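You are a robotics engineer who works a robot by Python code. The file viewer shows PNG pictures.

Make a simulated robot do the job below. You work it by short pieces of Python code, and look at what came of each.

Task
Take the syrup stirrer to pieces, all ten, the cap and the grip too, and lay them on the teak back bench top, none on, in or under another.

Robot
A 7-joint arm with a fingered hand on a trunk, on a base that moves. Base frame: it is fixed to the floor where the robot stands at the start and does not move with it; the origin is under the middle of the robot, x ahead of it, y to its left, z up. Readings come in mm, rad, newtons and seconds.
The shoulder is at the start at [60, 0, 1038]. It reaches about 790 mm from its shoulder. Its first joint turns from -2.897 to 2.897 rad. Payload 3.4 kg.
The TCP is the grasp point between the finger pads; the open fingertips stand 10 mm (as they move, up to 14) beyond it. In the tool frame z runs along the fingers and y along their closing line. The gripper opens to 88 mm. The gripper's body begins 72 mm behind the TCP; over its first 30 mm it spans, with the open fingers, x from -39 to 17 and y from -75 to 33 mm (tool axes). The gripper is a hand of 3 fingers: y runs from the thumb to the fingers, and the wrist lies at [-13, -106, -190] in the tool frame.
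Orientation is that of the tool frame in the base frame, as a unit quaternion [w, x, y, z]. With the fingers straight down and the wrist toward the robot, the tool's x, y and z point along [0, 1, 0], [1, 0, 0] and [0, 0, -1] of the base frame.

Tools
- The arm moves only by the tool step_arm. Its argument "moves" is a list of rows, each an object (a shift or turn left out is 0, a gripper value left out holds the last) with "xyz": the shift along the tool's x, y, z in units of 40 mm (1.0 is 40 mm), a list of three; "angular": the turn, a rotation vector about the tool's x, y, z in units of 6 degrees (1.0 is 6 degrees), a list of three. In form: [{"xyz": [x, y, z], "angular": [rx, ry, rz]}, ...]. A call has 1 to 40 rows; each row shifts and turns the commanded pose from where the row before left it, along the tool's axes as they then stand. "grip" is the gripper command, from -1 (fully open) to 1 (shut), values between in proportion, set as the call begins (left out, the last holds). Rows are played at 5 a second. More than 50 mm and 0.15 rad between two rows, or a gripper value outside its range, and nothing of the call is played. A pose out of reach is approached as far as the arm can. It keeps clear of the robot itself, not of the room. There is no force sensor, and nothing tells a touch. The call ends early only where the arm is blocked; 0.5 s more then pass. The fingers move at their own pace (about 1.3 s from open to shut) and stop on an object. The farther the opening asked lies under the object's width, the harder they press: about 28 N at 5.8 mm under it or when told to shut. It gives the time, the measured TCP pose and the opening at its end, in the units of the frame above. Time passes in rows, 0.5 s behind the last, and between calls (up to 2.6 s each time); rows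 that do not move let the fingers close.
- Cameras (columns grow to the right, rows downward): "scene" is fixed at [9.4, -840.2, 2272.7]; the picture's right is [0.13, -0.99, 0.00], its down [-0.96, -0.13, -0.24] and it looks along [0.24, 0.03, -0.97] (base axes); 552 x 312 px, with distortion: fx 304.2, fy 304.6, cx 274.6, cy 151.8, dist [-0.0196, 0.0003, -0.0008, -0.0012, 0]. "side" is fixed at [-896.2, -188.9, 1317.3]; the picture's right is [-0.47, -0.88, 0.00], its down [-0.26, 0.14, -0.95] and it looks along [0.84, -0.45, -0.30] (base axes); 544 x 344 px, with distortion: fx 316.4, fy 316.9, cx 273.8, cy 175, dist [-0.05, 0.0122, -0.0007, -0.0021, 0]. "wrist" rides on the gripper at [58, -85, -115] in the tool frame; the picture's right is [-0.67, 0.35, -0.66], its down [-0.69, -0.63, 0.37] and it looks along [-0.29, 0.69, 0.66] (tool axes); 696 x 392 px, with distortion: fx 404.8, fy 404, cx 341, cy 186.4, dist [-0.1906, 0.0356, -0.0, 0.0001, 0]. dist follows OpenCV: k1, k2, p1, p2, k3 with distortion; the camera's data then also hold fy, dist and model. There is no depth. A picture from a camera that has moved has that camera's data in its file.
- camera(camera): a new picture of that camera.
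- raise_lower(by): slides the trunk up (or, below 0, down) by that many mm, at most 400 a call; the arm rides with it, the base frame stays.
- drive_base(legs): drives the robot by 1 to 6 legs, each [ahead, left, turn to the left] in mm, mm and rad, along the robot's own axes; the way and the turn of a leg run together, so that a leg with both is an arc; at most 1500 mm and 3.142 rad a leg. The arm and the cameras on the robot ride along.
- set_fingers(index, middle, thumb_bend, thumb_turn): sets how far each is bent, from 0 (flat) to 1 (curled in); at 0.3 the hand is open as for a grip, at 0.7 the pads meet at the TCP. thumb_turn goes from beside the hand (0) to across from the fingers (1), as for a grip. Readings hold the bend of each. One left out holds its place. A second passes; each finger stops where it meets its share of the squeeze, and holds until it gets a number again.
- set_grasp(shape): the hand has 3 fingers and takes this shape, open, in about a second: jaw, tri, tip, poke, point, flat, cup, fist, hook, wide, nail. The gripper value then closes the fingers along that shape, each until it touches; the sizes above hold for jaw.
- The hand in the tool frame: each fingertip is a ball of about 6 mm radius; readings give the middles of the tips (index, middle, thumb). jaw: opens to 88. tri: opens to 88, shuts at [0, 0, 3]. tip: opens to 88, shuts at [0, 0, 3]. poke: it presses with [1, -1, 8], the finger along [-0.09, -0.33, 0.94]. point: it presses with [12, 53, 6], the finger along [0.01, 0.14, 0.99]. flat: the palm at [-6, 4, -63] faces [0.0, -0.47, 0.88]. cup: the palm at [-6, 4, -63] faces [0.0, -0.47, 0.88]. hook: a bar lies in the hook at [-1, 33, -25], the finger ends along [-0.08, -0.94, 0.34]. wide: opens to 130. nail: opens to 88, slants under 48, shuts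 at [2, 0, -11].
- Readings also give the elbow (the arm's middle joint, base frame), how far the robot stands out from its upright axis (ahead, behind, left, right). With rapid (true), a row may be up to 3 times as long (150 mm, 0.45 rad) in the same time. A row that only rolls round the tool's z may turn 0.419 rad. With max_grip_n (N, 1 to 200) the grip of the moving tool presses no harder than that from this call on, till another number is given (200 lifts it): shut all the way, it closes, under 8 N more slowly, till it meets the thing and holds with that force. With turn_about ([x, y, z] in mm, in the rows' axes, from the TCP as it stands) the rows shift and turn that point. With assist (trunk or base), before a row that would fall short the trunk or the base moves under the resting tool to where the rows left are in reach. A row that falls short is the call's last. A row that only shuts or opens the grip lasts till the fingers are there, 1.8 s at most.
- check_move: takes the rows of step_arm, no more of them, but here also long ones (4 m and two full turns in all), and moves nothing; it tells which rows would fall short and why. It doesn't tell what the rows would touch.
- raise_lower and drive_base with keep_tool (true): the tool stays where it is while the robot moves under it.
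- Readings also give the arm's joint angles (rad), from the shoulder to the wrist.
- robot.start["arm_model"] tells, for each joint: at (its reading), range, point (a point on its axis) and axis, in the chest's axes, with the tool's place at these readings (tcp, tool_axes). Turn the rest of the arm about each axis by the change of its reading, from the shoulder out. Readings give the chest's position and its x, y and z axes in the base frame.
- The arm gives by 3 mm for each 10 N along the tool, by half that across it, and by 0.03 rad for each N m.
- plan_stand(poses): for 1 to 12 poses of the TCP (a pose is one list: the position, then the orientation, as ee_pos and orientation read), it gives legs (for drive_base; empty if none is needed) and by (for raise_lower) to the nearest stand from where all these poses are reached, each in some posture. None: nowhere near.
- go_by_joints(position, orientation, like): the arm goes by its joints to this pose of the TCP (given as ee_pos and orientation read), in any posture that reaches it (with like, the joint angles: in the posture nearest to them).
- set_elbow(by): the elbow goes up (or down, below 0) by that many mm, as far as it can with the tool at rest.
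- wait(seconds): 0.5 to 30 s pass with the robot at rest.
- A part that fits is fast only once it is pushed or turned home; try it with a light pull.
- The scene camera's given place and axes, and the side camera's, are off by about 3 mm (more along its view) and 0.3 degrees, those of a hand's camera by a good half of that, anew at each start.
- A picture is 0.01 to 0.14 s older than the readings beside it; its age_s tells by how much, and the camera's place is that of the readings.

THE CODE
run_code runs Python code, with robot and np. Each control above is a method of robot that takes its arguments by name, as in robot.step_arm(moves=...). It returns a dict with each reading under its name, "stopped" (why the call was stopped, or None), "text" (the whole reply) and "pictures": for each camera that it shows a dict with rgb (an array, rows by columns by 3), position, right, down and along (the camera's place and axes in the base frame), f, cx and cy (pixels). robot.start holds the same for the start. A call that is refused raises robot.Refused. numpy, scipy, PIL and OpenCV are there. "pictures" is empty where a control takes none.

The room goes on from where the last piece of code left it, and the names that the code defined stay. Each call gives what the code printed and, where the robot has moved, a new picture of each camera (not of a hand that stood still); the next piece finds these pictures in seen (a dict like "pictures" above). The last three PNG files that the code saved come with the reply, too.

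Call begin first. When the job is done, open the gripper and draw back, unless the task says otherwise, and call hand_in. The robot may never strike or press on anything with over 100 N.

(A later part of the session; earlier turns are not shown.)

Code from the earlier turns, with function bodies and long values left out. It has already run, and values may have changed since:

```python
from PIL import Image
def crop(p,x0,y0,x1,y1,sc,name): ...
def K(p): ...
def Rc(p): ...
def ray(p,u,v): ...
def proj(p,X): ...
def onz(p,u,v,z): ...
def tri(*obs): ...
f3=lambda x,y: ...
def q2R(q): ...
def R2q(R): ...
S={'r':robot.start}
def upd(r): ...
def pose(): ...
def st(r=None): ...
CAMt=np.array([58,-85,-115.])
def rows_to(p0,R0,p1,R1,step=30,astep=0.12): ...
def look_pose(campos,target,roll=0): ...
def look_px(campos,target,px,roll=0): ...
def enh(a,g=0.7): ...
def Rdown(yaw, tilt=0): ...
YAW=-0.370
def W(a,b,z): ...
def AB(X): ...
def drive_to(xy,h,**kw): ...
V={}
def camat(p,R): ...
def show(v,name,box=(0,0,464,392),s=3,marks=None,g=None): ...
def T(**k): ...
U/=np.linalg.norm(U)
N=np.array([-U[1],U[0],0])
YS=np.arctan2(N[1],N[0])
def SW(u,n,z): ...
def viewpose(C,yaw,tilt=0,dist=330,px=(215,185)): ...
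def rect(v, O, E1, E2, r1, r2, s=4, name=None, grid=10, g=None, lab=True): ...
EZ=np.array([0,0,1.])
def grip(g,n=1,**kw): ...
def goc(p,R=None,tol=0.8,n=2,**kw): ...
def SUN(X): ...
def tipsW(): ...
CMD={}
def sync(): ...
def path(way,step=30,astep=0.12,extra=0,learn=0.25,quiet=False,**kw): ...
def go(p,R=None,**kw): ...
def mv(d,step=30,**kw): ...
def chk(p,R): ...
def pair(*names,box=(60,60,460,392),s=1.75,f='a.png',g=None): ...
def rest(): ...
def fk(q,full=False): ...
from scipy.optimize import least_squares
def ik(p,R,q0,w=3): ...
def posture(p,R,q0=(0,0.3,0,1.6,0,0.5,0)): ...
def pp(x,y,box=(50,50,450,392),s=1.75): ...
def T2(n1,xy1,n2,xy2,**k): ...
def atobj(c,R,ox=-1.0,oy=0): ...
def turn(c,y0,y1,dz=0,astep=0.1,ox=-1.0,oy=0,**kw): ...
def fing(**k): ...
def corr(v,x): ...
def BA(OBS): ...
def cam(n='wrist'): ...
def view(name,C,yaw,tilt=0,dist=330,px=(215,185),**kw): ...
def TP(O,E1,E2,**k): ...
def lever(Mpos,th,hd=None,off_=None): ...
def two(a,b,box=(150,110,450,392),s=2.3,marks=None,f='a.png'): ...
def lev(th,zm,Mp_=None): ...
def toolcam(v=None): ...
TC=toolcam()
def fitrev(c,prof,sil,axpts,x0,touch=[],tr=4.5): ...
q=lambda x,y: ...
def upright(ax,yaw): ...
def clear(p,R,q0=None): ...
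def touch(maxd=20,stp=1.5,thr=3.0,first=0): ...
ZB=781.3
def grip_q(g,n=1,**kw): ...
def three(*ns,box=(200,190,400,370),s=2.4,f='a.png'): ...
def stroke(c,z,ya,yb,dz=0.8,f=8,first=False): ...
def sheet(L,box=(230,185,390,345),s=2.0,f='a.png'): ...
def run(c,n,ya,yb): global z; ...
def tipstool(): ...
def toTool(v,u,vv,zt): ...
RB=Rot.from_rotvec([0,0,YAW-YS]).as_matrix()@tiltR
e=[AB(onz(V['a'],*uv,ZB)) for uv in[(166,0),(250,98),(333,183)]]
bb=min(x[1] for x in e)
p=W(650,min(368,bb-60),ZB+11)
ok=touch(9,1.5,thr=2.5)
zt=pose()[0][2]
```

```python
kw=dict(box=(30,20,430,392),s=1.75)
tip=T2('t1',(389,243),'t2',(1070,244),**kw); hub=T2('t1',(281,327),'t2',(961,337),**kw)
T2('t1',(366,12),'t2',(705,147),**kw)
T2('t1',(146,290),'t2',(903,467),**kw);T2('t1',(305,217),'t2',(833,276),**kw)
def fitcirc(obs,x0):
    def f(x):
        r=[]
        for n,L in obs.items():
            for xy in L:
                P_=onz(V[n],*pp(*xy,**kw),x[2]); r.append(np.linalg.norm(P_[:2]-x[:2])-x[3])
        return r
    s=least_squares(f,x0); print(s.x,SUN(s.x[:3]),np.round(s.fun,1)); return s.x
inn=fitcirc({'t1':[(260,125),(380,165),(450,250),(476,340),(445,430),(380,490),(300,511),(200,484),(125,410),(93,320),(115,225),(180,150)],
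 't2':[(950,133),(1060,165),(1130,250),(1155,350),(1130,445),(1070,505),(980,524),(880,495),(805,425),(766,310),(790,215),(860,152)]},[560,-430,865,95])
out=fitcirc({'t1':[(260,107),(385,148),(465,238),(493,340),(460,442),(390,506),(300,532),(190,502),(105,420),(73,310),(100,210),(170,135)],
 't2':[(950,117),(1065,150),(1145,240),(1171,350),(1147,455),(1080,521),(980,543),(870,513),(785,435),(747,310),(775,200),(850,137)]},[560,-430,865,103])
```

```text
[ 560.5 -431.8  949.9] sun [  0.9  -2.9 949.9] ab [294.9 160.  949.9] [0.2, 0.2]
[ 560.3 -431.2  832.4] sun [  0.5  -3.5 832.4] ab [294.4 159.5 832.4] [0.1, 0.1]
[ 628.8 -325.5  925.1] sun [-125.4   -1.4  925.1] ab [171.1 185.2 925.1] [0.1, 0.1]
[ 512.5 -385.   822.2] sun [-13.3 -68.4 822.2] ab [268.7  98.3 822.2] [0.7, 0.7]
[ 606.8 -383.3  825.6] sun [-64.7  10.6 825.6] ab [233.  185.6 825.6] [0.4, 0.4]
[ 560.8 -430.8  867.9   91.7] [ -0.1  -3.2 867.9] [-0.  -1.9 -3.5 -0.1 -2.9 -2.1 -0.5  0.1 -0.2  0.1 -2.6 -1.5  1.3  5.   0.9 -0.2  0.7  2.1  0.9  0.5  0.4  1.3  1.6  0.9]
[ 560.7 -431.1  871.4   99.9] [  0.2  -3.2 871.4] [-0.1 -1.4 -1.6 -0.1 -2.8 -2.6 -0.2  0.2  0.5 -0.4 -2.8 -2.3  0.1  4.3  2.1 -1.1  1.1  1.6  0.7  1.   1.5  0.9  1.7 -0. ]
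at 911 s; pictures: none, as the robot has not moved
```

```python
PA=np.array([560.4,-431.6,0]); R=Rdown(YS+0.3); grip(0.1)
go(atobj(PA+[0,0,1000],R,-1.5),R); go(atobj(PA+[0,0,917],R,-1.5),R,step=10)
grip(1,4,max_grip_n=22); V['a']=rest()
mv([0,0,8],step=2); V['b']=rest(); print(S['r']['fingertips'],pose()[0]-CMD['p'])
Image.fromarray(np.hstack([show(V[n],None,(0,80,450,392),1.5,g=0.8) for n in 'ab'])).save('a.png')
```

```text
grip 0.1 w 37.7 tips [[5.2, 25.5, 4.2], [-9.3, 26.0, 3.0], [-0.2, -25.0, 2.6]] bend [0.53, 0.52, 0.52, 1.0] pos [488.6, -386.0, 1040.4] None
at [ 559.3 -430.  1001.3] err [-1.5  0.2  1.3] aerr [ 0.3 -0.2  0.1] w 39.1 J [-0.25, 0.24, 0.24, 1.35, -0.32, 0.95, 0.46]
at [ 561.5 -428.3  916.9] err [ 0.7  1.9 -0.1] aerr [ 0.3 -0.2  0.1] w 39.1 J [-0.27, 0.26, 0.21, 1.6, -0.39, 0.7, 0.56]
grip 1 w 1.5 tips [[2.9, -2.8, 1.5], [-11.0, 9.0, 3.3], [-0.1, -5.9, 2.2]] bend [0.73, 0.67, 0.68, 1.0] pos [562.1, -429.3, 918.1] None
at [ 560.6 -429.   924.5] err [-0.4  0.7 -0.5] aerr [ 0.2 -0.2  0.1] w 0.1 J [-0.27, 0.26, 0.22, 1.58, -0.39, 0.72, 0.55]
[[3.2, -6.4, -1.0], [-10.2, 3.3, 2.3], [-2.8, -0.5, 0.2]] [-1.   2.1  0.8]
at 922 s; pictures: scene, wrist, side, a.png
```

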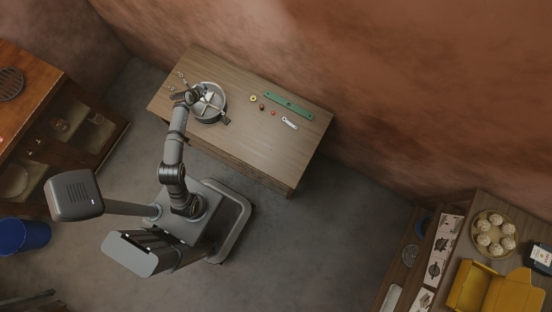

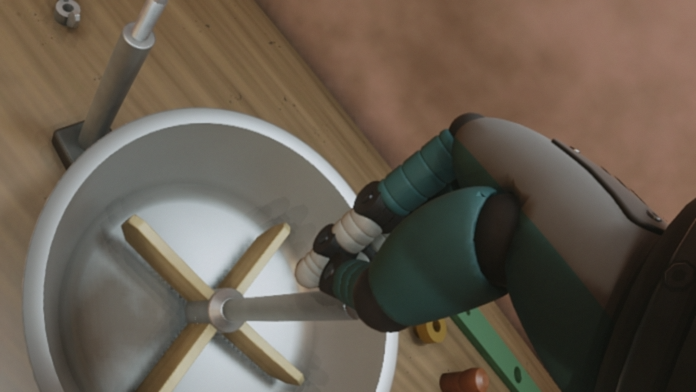

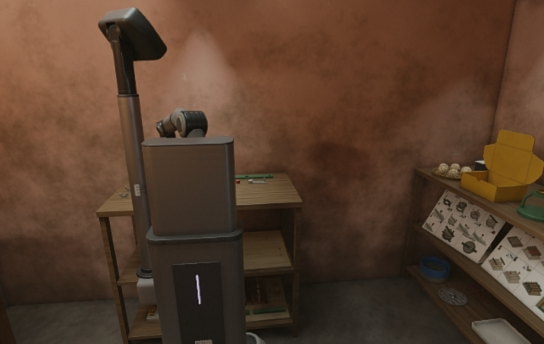

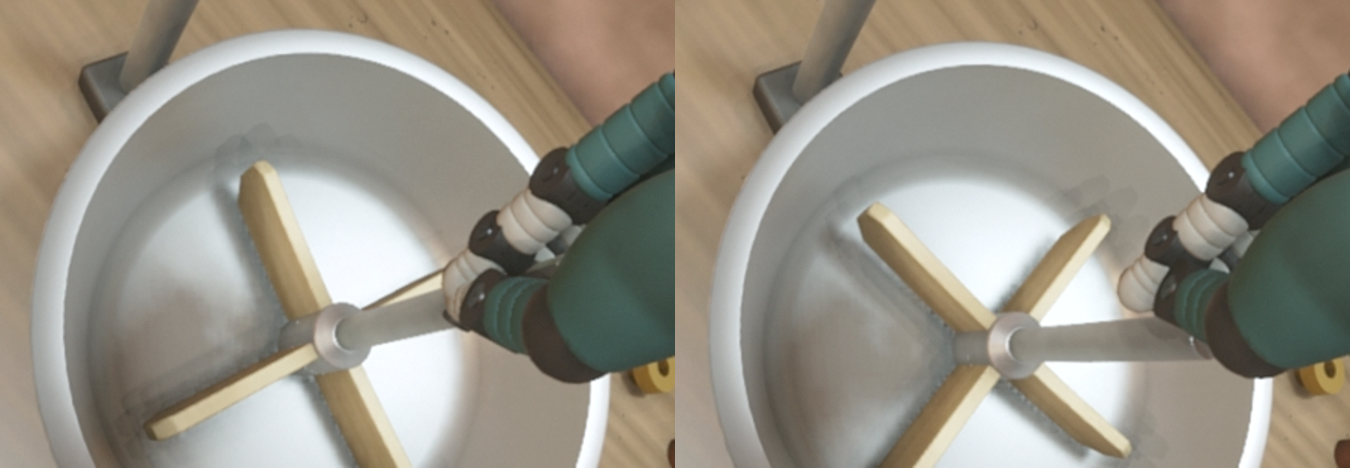

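```python
print(toTool(None,349,312,0), SUN(onz(V['b'],349,312,924)), SUN(onz(V['b'],225,310,833)))
mv([0,0,45],step=3); grip(0.1); V['a']=rest()
view('t1',SW(0,0,880),YS+0.9,-0.1,290,(215,190)); view('t2',SW(0,0,880),YS-0.4,-0.05,290,(200,190))
pair('t1','t2',box=(30,20,430,392),s=1.75)
```

```text
[-19.1 -10.2   0. ] [ 19.8  -7.2 924. ] [  3.9  -4.7 833. ]
at [ 561.  -428.9  970.9] err [0.  0.8 0.9] aerr [ 0.2 -0.2  0.1] w 0.1 J [-0.26, 0.24, 0.23, 1.45, -0.34, 0.86, 0.49]
grip 0.1 w 38.5 tips [[5.5, 25.7, 2.8], [-8.7, 25.6, 3.6], [-0.4, -27.2, 2.5]] bend [0.52, 0.52, 0.54, 1.0] pos [561.0, -429.0, 970.7] None
at [ 516.5 -484.9 1014.2] err [-0.8  2.4  1.3] aerr [-0.3 -0.   0.3] w 38.6 J [0.09, 0.24, 0.32, 1.29, 0.2, 1.15, -0.56]
at [ 492.8 -407.  1013.5] err [ 1.  -0.6 -0. ] aerr [ 0.2 -0.1 -0.1] w 38.6 J [-0.37, 0.2, 0.34, 1.35, -0.64, 1.44, 1.32]
at 932 s; pictures: scene, wrist, side, a.png
```

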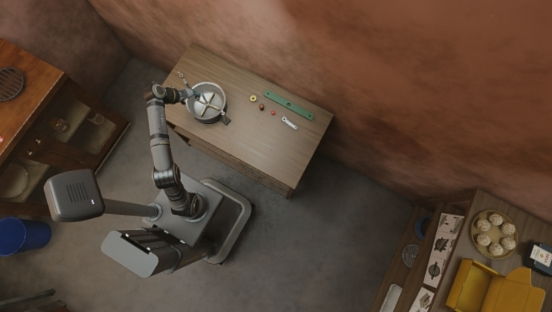

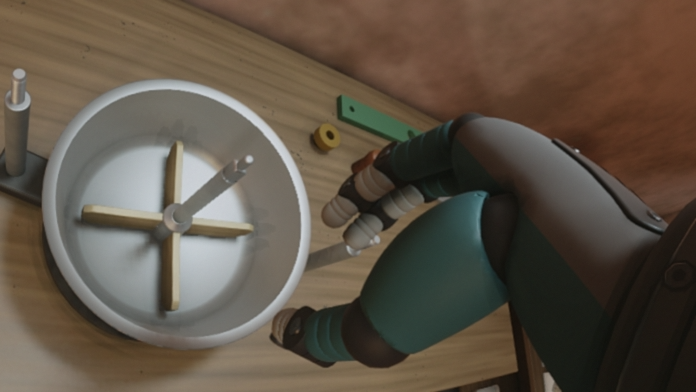

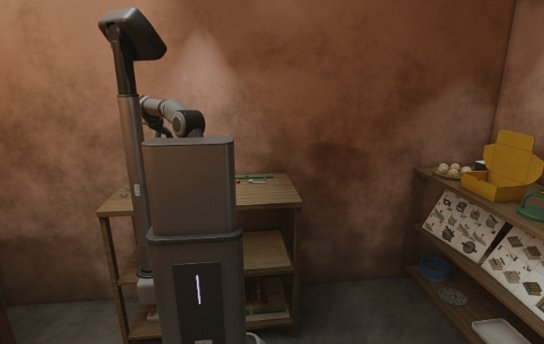

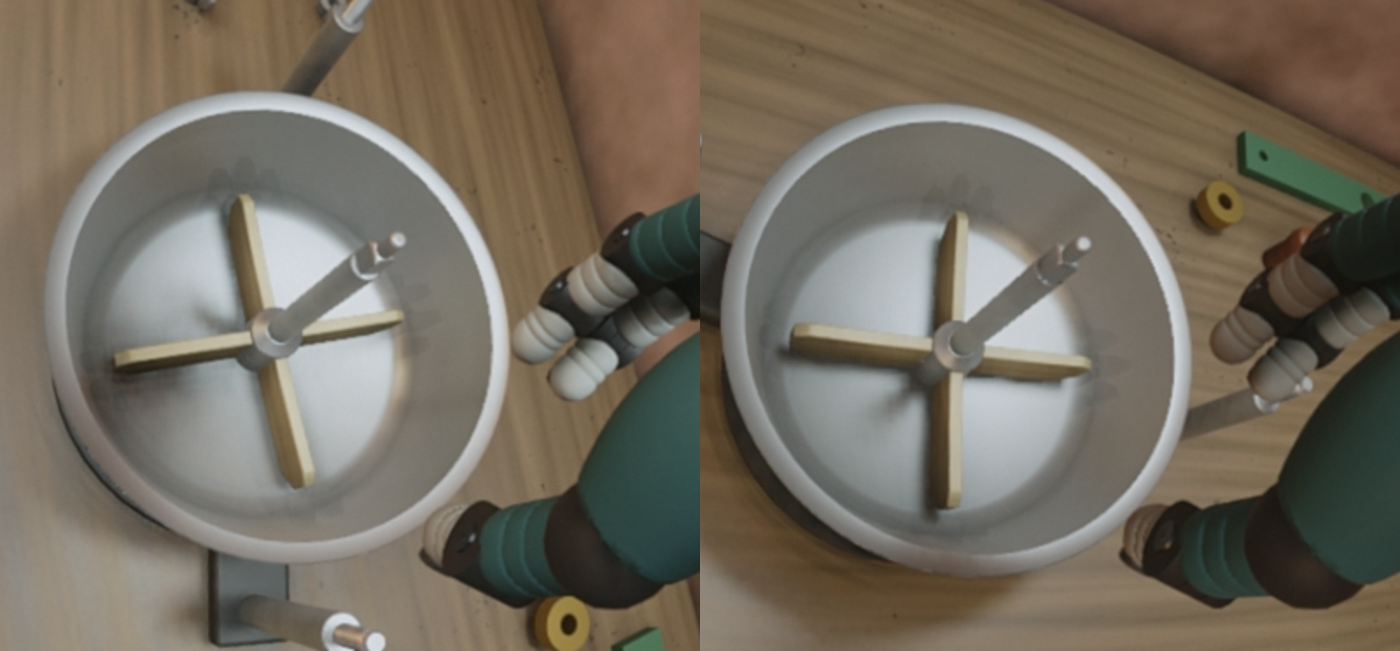

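```python
tip=T2('t1',(398,240),'t2',(1083,244),**kw); hub=T2('t1',(277,331),'t2',(961,347),**kw)
b1=T2('t1',(122,359),'t2',(954,500),**kw); b2=T2('t1',(397,317),'t2',(961,218),**kw)
dd=b2-b1; yb=np.arctan2(dd[1],dd[0]); print(yb,yb-YS)
upd(robot.set_grasp(shape='tip')); grip(0.35,2)
R=Rdown(yb); PA=np.r_[tip[:2]*0.85+hub[:2]*0.15,0]
go(atobj(PA+[0,0,1000],R,0.3),R); go(atobj(PA+[0,0,965],R,0.3),R,step=10); V['a']=rest()
go(atobj(PA+[0,0,935],R,0.3),R,step=6); V['b']=rest()
Image.fromarray(np.hstack([show(V[n],None,(230,180,410,360),3.6,g=0.8,marks=[tip,PA+[0,0,932]]) for n in 'ab'])).save('a.png')
```

```text
[ 559.6 -431.8  948.6] sun [  1.4  -3.7 948.6] ab [295.2 159.1 948.6] [0.4, 0.4]
[ 558.7 -431.2  831.1] sun [  1.4  -4.7 831.1] ab [295.  158.1 831.1] [0.5, 0.5]
[ 494.8 -411.3  822.5] sun [ 18.4 -69.5 822.5] ab [299.6  91.3 822.5] [0.6, 0.6]
[ 624.2 -452.1  822. ] sun [-15.7  61.8 822. ] ab [290.8 226.7 822. ] [0.9, 0.9]
-0.3053574597277733 0.2537768764909838
grip 0.35 w 26.1 tips [[1.6, 19.1, 3.7], [-8.1, -2.4, -38.7], [-0.2, -19.2, 3.1]] bend [0.57, 0.93, 0.58, 1.0] pos [492.7, -407.2, 1013.3] None
at [ 559.4 -433.2  999.5] err [ 0.  -1.2 -0.5] aerr [-0.2  0.   0.1] w 25.6 J [-0.16, 0.26, 0.37, 1.35, -0.41, 0.98, 0.54]
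at [ 559.7 -432.4  965.5] err [ 0.3 -0.4  0.5] aerr [-0.2  0.   0.1] w 25.6 J [-0.16, 0.25, 0.35, 1.47, -0.43, 0.87, 0.59]
at [ 558.9 -431.4  934.6] err [-0.5  0.6 -0.4] aerr [-0.1 -0.1  0.1] w 25.6 J [-0.17, 0.26, 0.34, 1.56, -0.46, 0.78, 0.64]
at 941 s; pictures: scene, wrist, side, a.png
```

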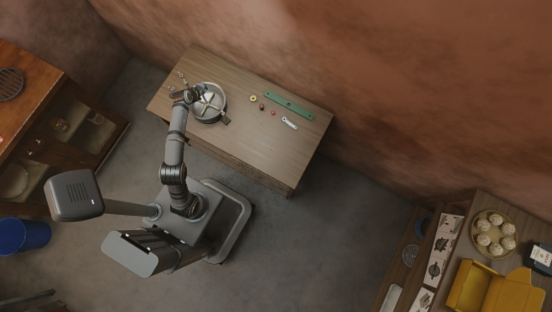

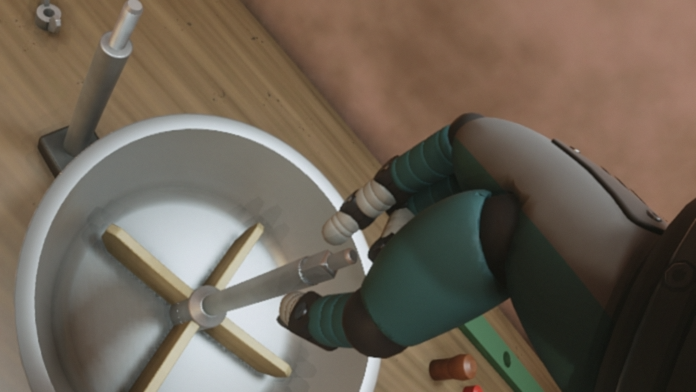

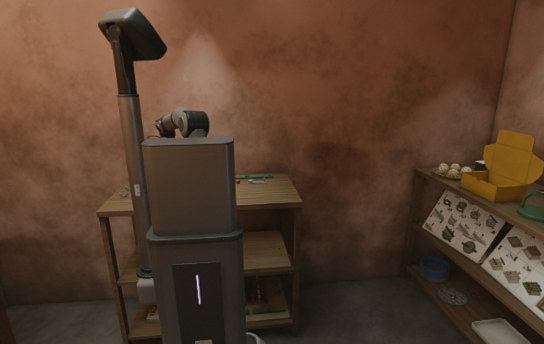

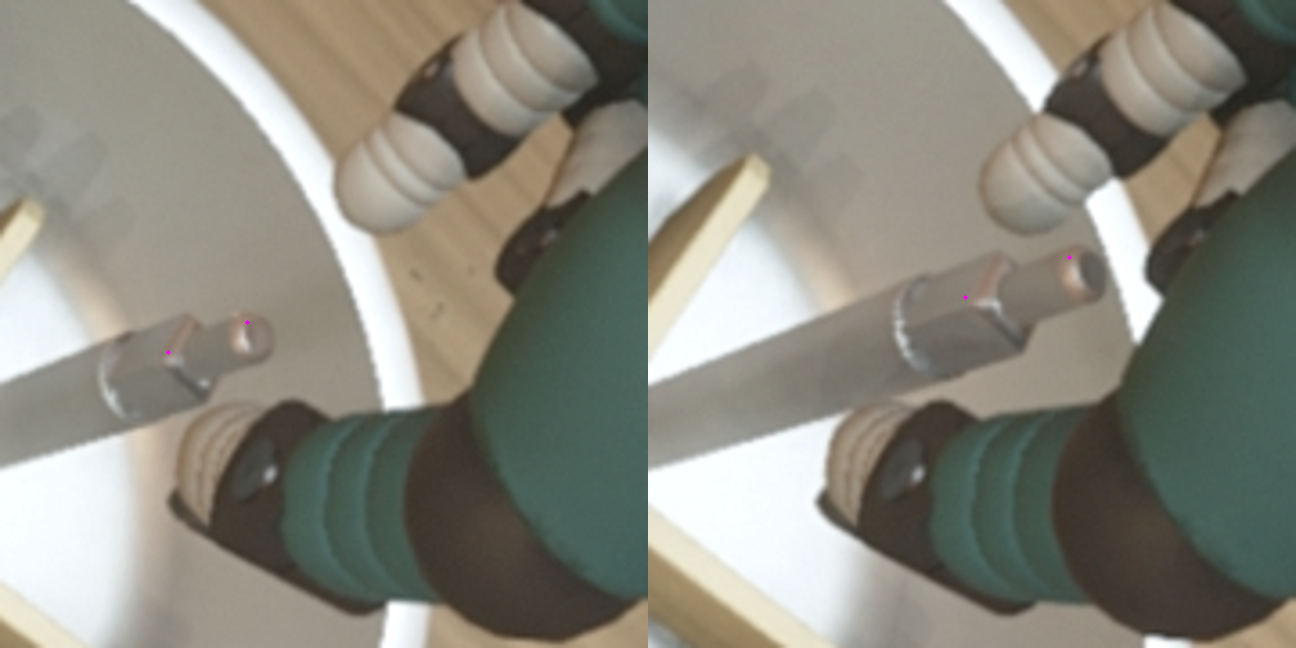

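```python
def px(x,y,box,s): return pp(x,y,box=box,s=s)
bx=(230,180,410,360)
t=toTool(None,*px(1087,272,bx,3.6),pose()[0][2]-949.5); print(t, toTool(None,*px(255,338,bx,3.6),965.5-949.5))
mv(CMD['R']@[t[0]-0.6,t[1]*0.7,0],extra=1); V['a']=rest()
tipmark=lambda: pose()[0]+pose()[1]@[0.6,0,pose()[0][2]-949.5]
Image.fromarray(show(V['a'],None,bx,3.6,g=0.8,marks=[tipmark()])).save('a.png'); print(pose()[0])
```

```text
[ -1.7  -0.3 -13.6] [-0.9 -1.1 16. ]
at [ 560.5 -435.6  934.9] err [ 2.1 -1.6 -0. ] aerr [-0.1 -0.1  0.1] w 25.6 J [-0.16, 0.26, 0.34, 1.56, -0.46, 0.78, 0.63]
[ 560.5 -435.6  935. ]
at 942 s; pictures: scene, wrist, side, a.png
```

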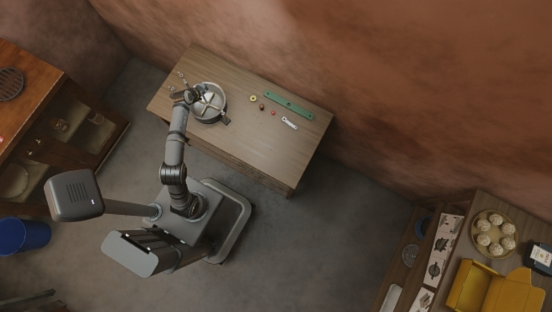

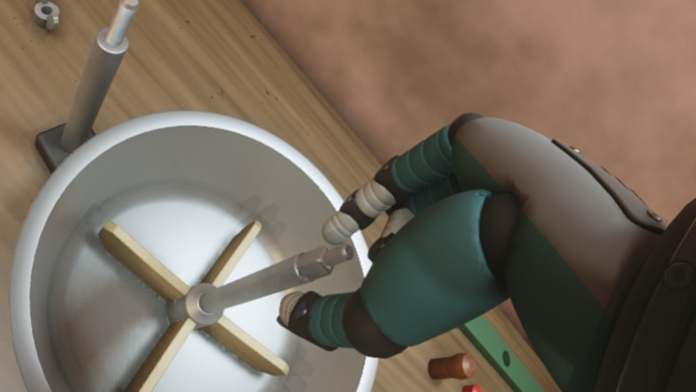

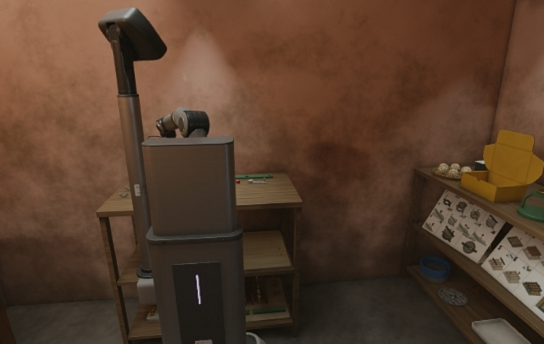

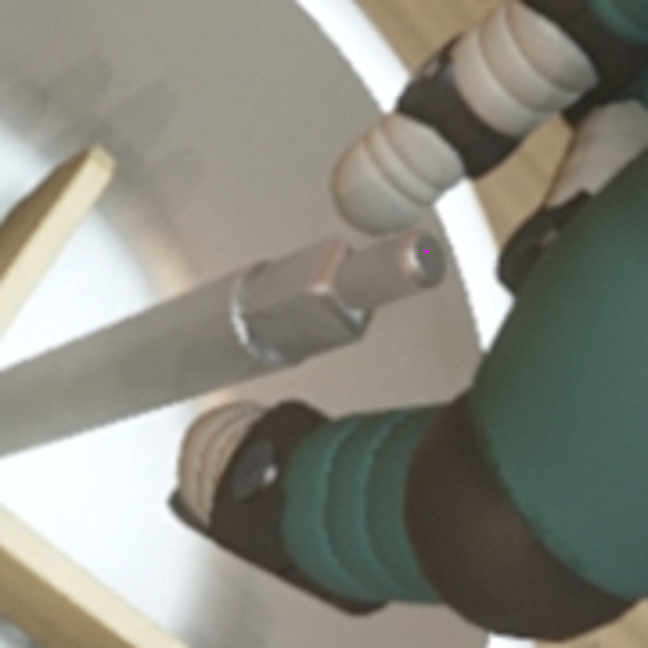

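```python
grip(0.7,1,max_grip_n=10); grip(1,4,max_grip_n=10); V['a']=rest()
if S['r']['gripper_width']>2:
    mv([0,0,8],step=2); V['b']=rest(); print(S['r']['fingertips'],pose()[0]-CMD['p'])
Image.fromarray(np.hstack([show(V[n],None,(60,150,420,392),1.9,g=0.8) for n in 'ab'])).save('a.png')
```

```text
grip 0.7 w 15.3 tips [[0.3, 12.5, 3.2], [-7.1, -3.7, -39.3], [-0.1, -12.7, 1.6]] bend [0.64, 0.93, 0.63, 1.0] pos [560.5, -435.6, 935.1] None
grip 1 w 4.5 tips [[1.5, 7.8, 2.6], [-7.0, -3.5, -45.5], [0.0, -9.5, 2.4]] bend [0.69, 0.97, 0.68, 1.0] pos [560.5, -435.6, 935.0] None
at [ 557.8 -433.7  944.2] err [-0.6  0.3  1.3] aerr [-0.1 -0.1  0.1] w 4.8 J [-0.16, 0.25, 0.34, 1.54, -0.45, 0.8, 0.61]
[[1.5, 7.8, 2.6], [-6.8, -1.9, -48.7], [0.3, -8.8, 1.7]] [-0.6  0.3  1.4]
at 947 s; pictures: scene, wrist, side, a.png
```

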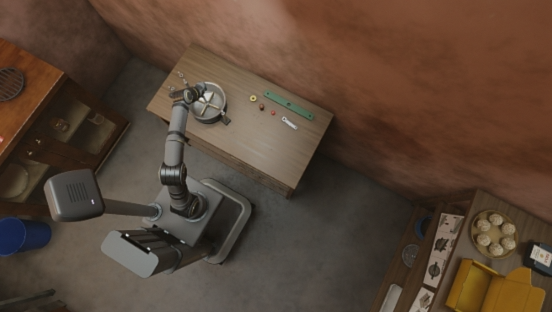

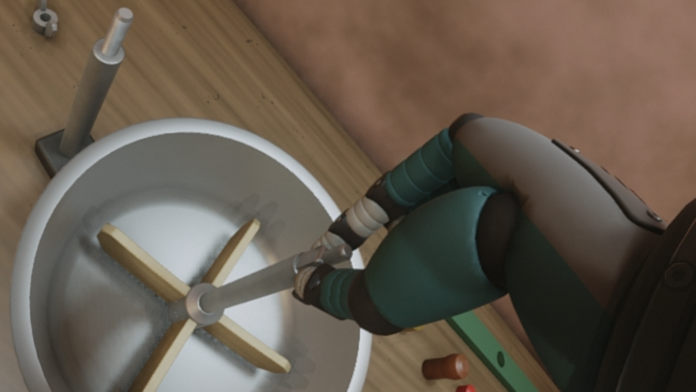

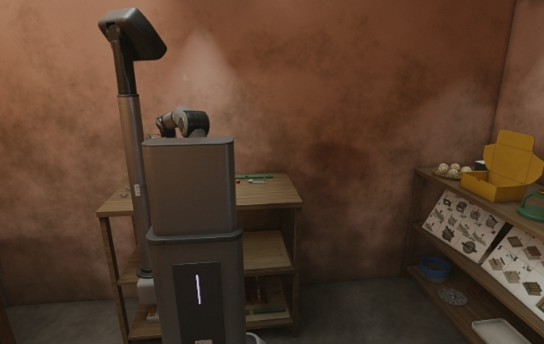

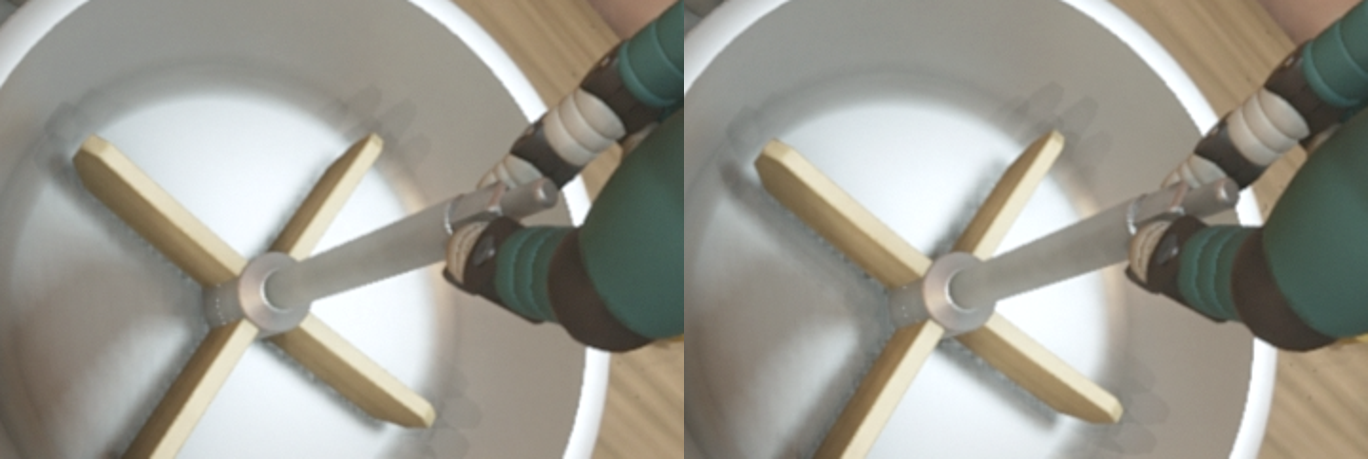

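```python
mv([0,0,60],step=8); V['a']=rest(); print(S['r']['fingertips'])
if S['r']['gripper_width']>2:
    mv([0,0,85],step=10)
    R=Rdown(YAW-0.785); p=W(785,135,920); clear(p,R)
    path([(W(540,150,1088),Rdown(YAW-0.3))],step=12,astep=0.04); V['b']=rest(); print(S['r']['fingertips'])
    if S['r']['gripper_width']>2: path([(W(600,140,1000),Rdown(YAW-0.5)),(p+[0,0,30],R)],step=12,astep=0.04); V['c']=rest()
Image.fromarray(np.hstack([show(V[n],None,(60,150,420,392),1.3,g=0.8) for n in 'abc'])).save('a.png')
```

```text
at [ 557.8 -434.4 1005. ] err [-0.6 -0.4  2.1] aerr [-0.1 -0.1  0.1] w 4.8 J [-0.16, 0.25, 0.36, 1.35, -0.39, 0.98, 0.53]
[[1.5, 7.8, 2.6], [-6.8, -1.9, -48.7], [0.3, -8.8, 1.7]]
at [ 558.3 -434.4 1087.8] err [-0.1 -0.4 -0.1] aerr [-0.1 -0.1  0.1] w 4.8 J [-0.22, 0.36, 0.36, 0.92, -0.4, 1.29, 0.44]
cam [ 683.9  115.9 1035. ] joints [[553.0, -210.0, 1152.0], [609.0, -121.0, 1161.0], [719.0, 51.0, 1110.0], [749.0, 81.0, 1054.0]] e 0.1
at [ 462.9 -655.8 1088. ] err [0.3 0.9 0. ] aerr [-0.1 -0.2 -0.2] w 4.2 J [0.19, 0.11, 0.13, 1.23, -0.17, 1.17, 0.24]
[[1.5, 7.8, 2.6], [-6.8, -1.9, -48.7], [0.4, -7.9, 2.0]]
at [ 360.5 -879.3  949.5] err [ 0.5  0.4 -0.5] aerr [ 0.1 -0.1  0.3] w 4.0 J [0.54, 0.33, -0.02, 1.39, -0.18, 0.8, 0.3]
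at 964 s; pictures: scene, wrist, side, a.png
```

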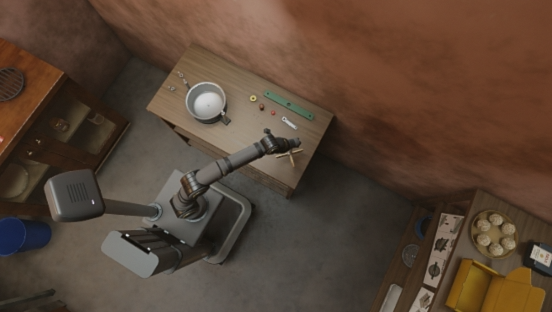

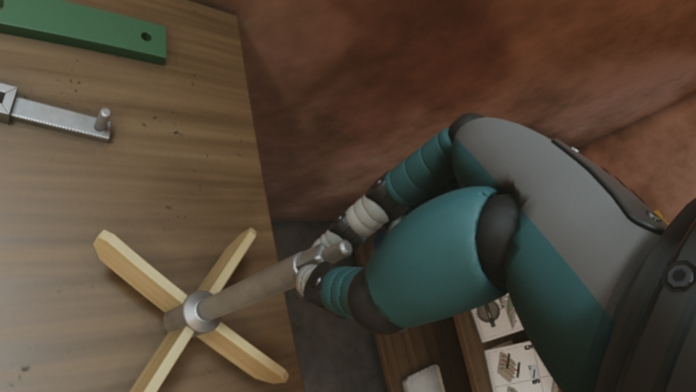

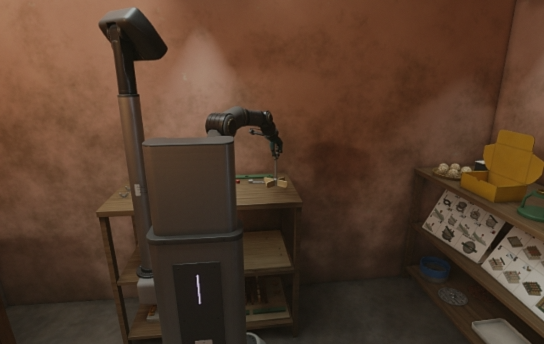

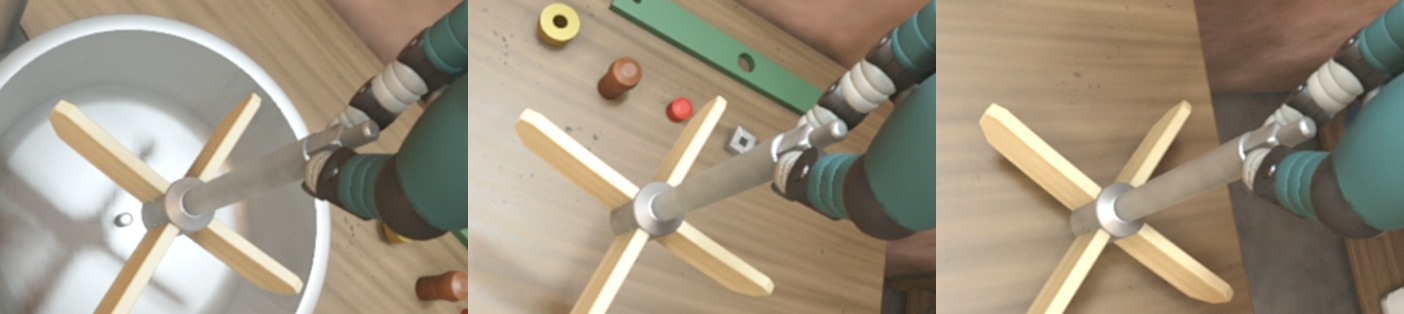

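```python
go(p+[0,0,10],R,step=5,learn=0)
ok=touch(18,1.5,thr=2.3); V['a']=rest(); print(ok,S['r']['fingertips'])
if ok:
    mv([0,0,1.5]); grip(0.7,2); grip(0.3,2); V['b']=rest(); mv([0,0,45],step=8); V['c']=rest()
Image.fromarray(np.hstack([show(V[n],None,(60,150,420,392),1.3,g=0.8) for n in 'abc'])).save('a.png')
```

```text
at [ 359.5 -879.   930.8] err [-0.5  0.7  0.8] aerr [ 0.   0.  -0.3] w 3.2 J [0.52, 0.34, -0.03, 1.45, -0.19, 0.74, 0.33]
[(928.8, 0.3), (927.0, 0.0), (926.2, 0.7), (925.2, 1.2), (922.3, -0.2), (921.8, 0.8), (919.4, -0.1), (919.1, 1.1), (917.6, 1.1), (916.9, 1.9), (916.1, 2.6)]
True [[1.2, 6.7, 3.0], [-6.8, -1.9, -48.7], [0.0, -8.2, 1.0]]
at [ 359.8 -877.4  916.6] err [-0.2  2.3  1.6] aerr [ 0.   0.  -0.3] w 4.3 J [0.52, 0.34, -0.04, 1.48, -0.2, 0.69, 0.34]
grip 0.7 w 12.7 tips [[0.9, 12.6, 2.6], [-7.1, -3.0, -42.0], [0.0, -13.6, 1.9]] bend [0.64, 0.94, 0.64, 1.0] pos [359.9, -877.5, 916.4] None
grip 0.3 w 29.5 tips [[-0.6, 21.3, 2.9], [-7.4, -2.8, -40.3], [-0.3, -22.2, 2.5]] bend [0.55, 0.93, 0.57, 1.0] pos [359.9, -877.5, 916.4] None
at [ 360.8 -878.   961.4] err [0.8 1.7 1.4] aerr [ 0.   0.  -0.3] w 29.6 J [0.52, 0.33, -0.03, 1.36, -0.17, 0.83, 0.31]
at 977 s; pictures: scene, wrist, side, a.png
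```

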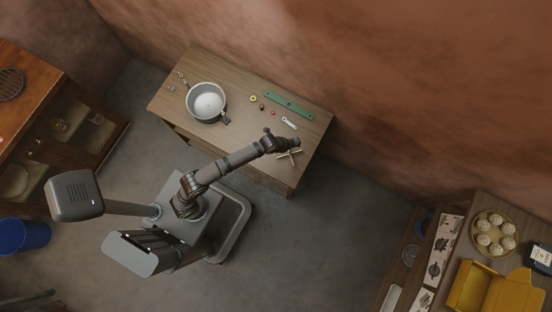

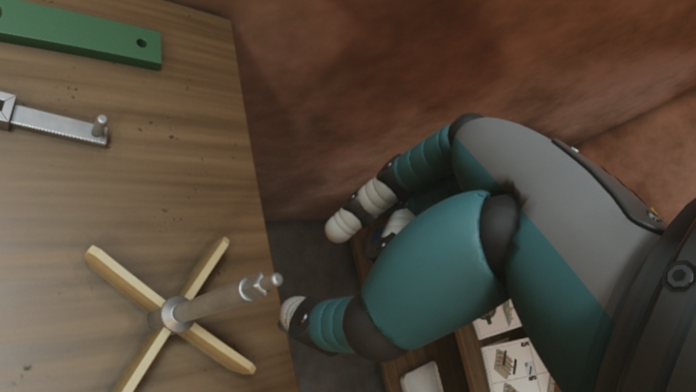

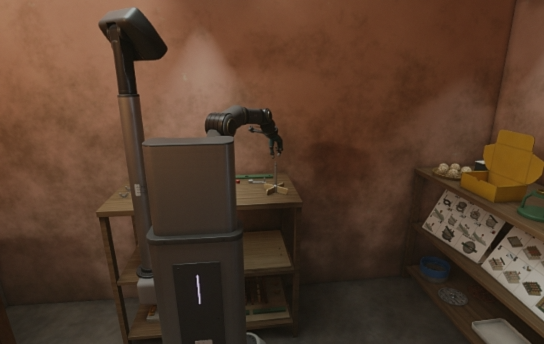

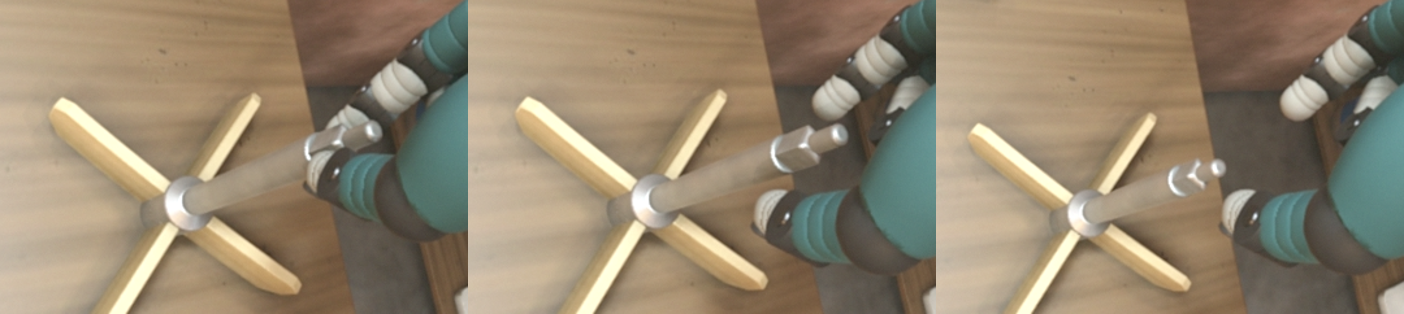

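```python
def toX(u,v,x):
    o,d=ray(TC,u,v); return o+d*(x-o[0])/d[0]
print('tip',toX(311,268,5),'DIP',toX(324,240,8),'PIP',toX(371,197,8),'MCP',toX(464,128,10))
print('thumb',toX(300,287,0),toX(311,290,4),toX(372,310,3),toX(497,235,5))
path([(W(760,120,1060),None),(W(490,60,1090),Rdown(YAW))],step=25)
upd(robot.set_grasp(shape='jaw')); grip(0,1,max_grip_n=200)
drive_to(W(440,-520,0),-0.378); sync()
PC=np.array([560.7,-431.0,0])
p,R,o=viewpose(PC+[0,0,835],YS-0.15,0.5,350,(200,190)); print(AB(p),AB(p+o)); clear(p,R); print(chk(p,R))
```

```text
tip [ 5.  -8.6 -2.8] DIP [ 8.   0.8 -7.9] PIP [  8.   15.1 -25.9] MCP [ 10.   25.2 -65.1]
thumb [  0.  -10.6   8.5] [  4.  -19.1  -8.6] [  3.  -32.9 -42.1] [  5.  -22.4 -77.6]
at [ 397.6 -575.9 1090.5] err [0.9 1.6 0.5] aerr [-0.2  0.   0. ] w 29.6 J [0.25, -0.24, 0.17, 1.59, 0.1, 1.15, -0.09]
grip 0 w 44.1 tips [[5.2, 27.9, 3.3], [-9.4, 27.2, 2.8], [0.0, -28.6, 1.9]] bend [0.5, 0.5, 0.5, 1.0] pos [397.7, -576.3, 1090.4] None
t 985.9 pos [279.1, -474.4, 1089.6] q [0.002, 0.825, 0.565, 0.0] w 44.1 J [0.251, -0.243, 0.169, 1.593, 0.099, 1.143, -0.096] base [-125.1, -322.6, -0.378] trunk [-391.0, 199.0] stopped None
[274.1 -19.1 945.4] [ 176.2 -122.1 1005.6]
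cam [ 176.2 -122.1 1005.6] joints [[413.0, -418.0, 1176.0], [346.0, -339.0, 1160.0], [225.0, -197.0, 1061.0], [246.0, -137.0, 1033.0]] e 0.3
every row is in reach
fingertips at the last pose, as now bent (base frame): [[423.0, -360.0, 956.0], [414.0, -371.0, 956.0], [382.0, -331.0, 930.0]]
at 986 s; pictures: scene, wrist, side
```

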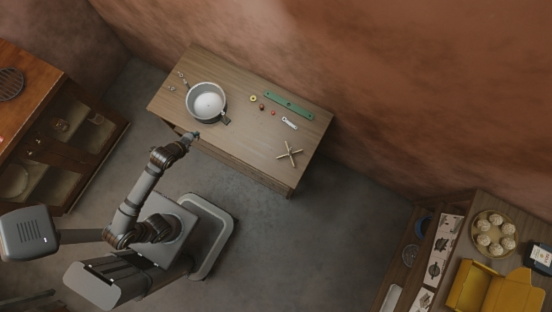

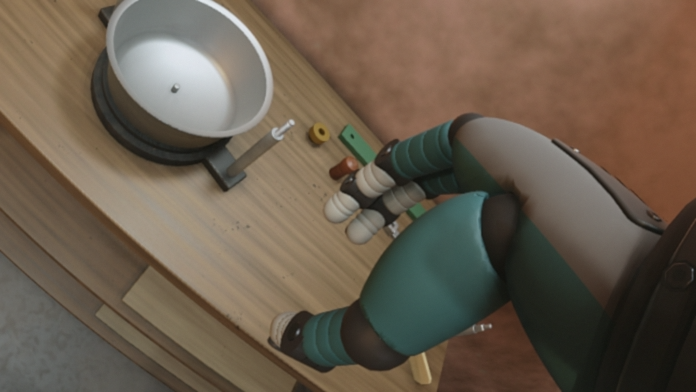

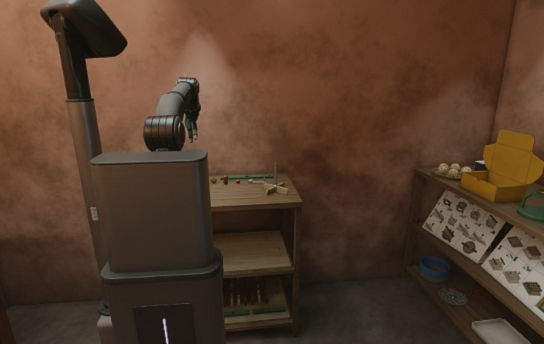

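```python
p,R,o=viewpose(PC+[0,0,835],YS-0.15,0.62,350,(200,190)); print(AB(p),AB(p+o),chk(p,R).split('\n')[0])
go(p,R,step=20,astep=0.08); V['pan']=rest()
vd=PC-V['pan']['position']; vd[2]=0; vd/=np.linalg.norm(vd); er=np.cross(vd,EZ)
rect(V['pan'],PC,er,EZ,(-150,150),(740,930),4,'a.png',g=0.7);
```

```text
[270.1 -30.3 923.6] [ 170.2 -139.3  967.8] every row is in reach
at [ 392.1 -338.9  923.1] err [ 0.1  1.  -0.5] aerr [-0.   0.3  0.1] w 44.2 J [-0.04, 0.12, 0.74, 2.12, -1.65, 1.07, 2.13]
at 990 s; pictures: scene, wrist, side, a.png
```

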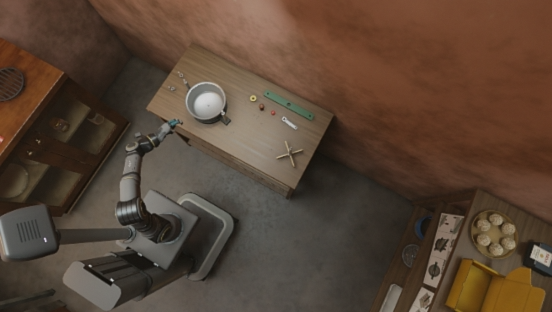

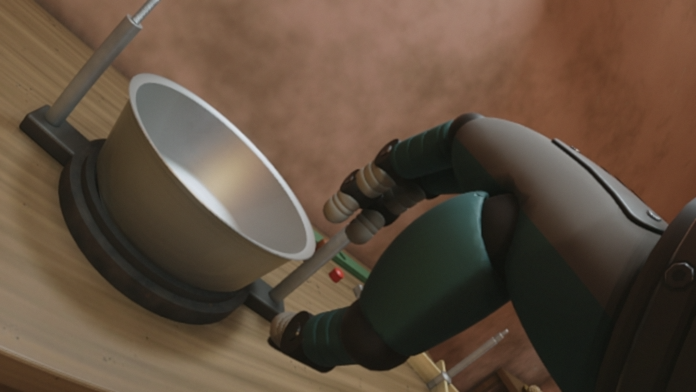

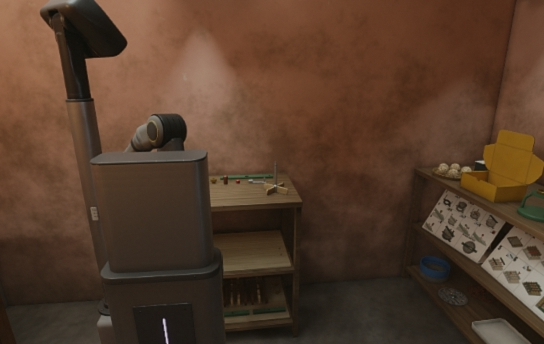

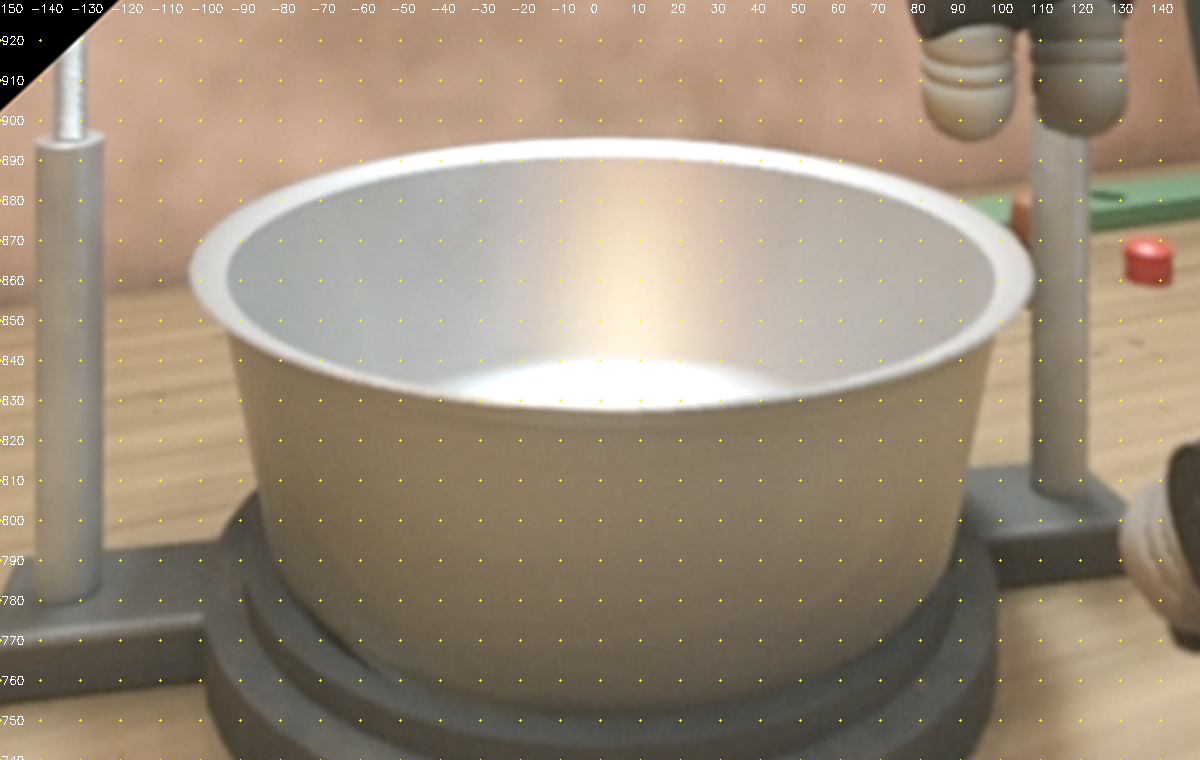

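```python
TH=0.52
RP=Rdown(YS,TH); gp=PC-N*87.5+[0,0,838]+U*(-1.0)
gp=gp-RP@[0,0,2.5]
RP2=Rdown(YAW-0.25,TH); Y2=np.array([np.cos(YAW-0.25),np.sin(YAW-0.25),0])
dst=W(592,140,0); gp2=dst-Y2*87.5+[0,0,838-12]-RP2@[0,0,2.5]
qq=np.array(S['r']['joint angles'])
for P_,R_ in[(gp+[0,0,70]-N*18,RP),(gp,RP),(gp+[0,0,160],RP),(gp2+[0,0,170],RP2),(gp2,RP2)]:
    qq,e=ik(P_,R_,qq); _,_,J=fk(qq,True); print(AB(P_),np.round(qq,2).tolist(),round(e,1),'cam',AB(P_+R_@CAMt),[AB(x).round().tolist() for x in J[[3,5]]])
rows=[];p0,R0=CMD['p'],CMD['R']
for P_,R_ in[(gp+[0,0,70]-N*18,RP),(gp,RP),(gp+[0,0,160],RP),(gp2+[0,0,170],RP2),(gp2,RP2)]:
    rows+=rows_to(p0,R0,P_,R_,40,0.14); p0,R0=P_,R_
print(robot.check_move(moves=rows)['text'])
```

```text
[273.   55.2 910.2] [0.06, 0.32, 0.66, 1.88, -1.76, 0.79, 1.96] 0.0 cam [191.5 -62.5 967.7] [[424.0, -352.0, 1158.0], [251.0, -130.0, 1022.0]]
[276.4  72.9 840.2] [0.02, 0.52, 0.61, 1.88, -2.01, 0.85, 2.17] 0.0 cam [194.8 -44.8 897.7] [[423.0, -306.0, 1130.0], [254.0, -112.0, 952.0]]
[ 276.4   72.9 1000.2] [0.16, 0.26, 0.76, 1.65, -1.46, 0.78, 1.55] 0.1 cam [ 194.8  -44.8 1057.7] [[429.0, -366.0, 1164.0], [254.0, -112.0, 1112.0]]
[570.   54.  998.2] [0.41, 0.02, 0.12, 1.88, -2.51, -0.08, 2.5] 1.9 cam [ 481.5  -58.5 1055.7] [[450.0, -422.0, 1178.0], [538.0, -131.0, 1109.0]]
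[570.   54.  828.2] [1.13, 0.53, 0.95, 2.1, -2.81, 0.5, 2.46] 0.5 cam [481.5 -58.5 885.7] [[561.0, -373.0, 1134.0], [536.0, -129.0, 941.0]]
every row is in reach
fingertips at the last pose, as now bent (base frame): [[385.0, -661.0, 839.0], [377.0, -672.0, 839.0], [342.0, -636.0, 811.0]]
at 990 s; pictures: scene, wrist, side
```

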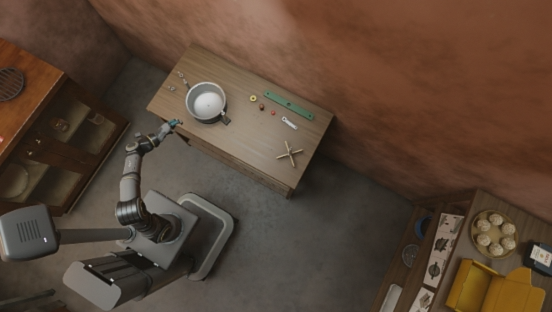

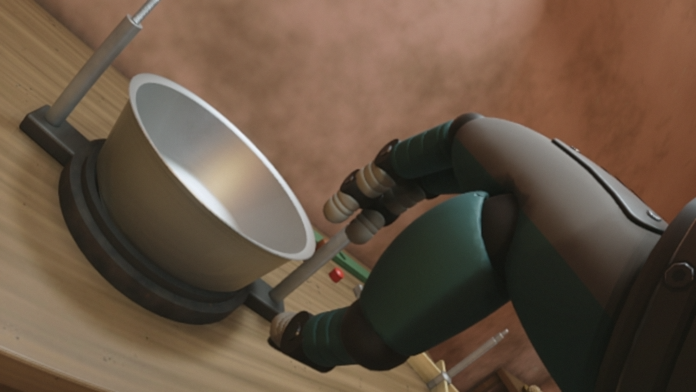

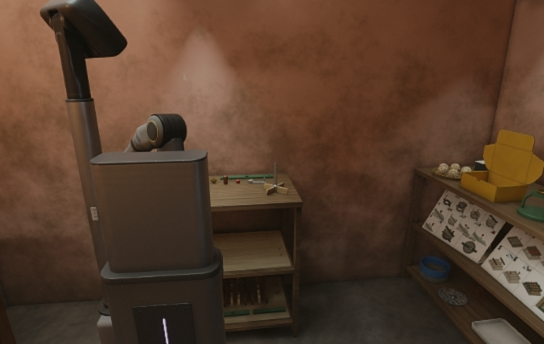

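```python
grip(-0.25)
go(gp+[0,0,85]-N*22,RP,step=15); V['a']=rest()
go(gp+[0,0,40]-N*9,RP,step=8); V['b']=rest()
rim=np.array([PC+[0,0,871]+r*(np.cos(a)*U+np.sin(a)*N) for r in(92,101) for a in np.radians(np.arange(180,361,15))])
Image.fromarray(np.hstack([show(V[n],None,(60,60,460,392),1.7,g=0.8,marks=rim) for n in 'ab'])).save('a.png')
```

```text
grip -0.25 w 53.8 tips [[4.9, 32.6, 3.2], [-9.6, 32.6, 3.8], [0.3, -32.9, 1.4]] bend [0.45, 0.46, 0.46, 1.0] pos [392.0, -339.3, 923.2] None
at [ 467.3 -371.5  925.7] err [-0.1 -0.1  0.5] aerr [0.  0.2 0. ] w 54.0 J [0.05, 0.28, 0.66, 1.87, -1.69, 0.77, 1.9]
at [ 477.9 -378.3  880. ] err [-0.5  0.  -0.2] aerr [ 0.   0.2 -0.1] w 54.0 J [0.02, 0.4, 0.62, 1.88, -1.87, 0.8, 2.06]
at 996 s; pictures: scene, wrist, side, a.png
```

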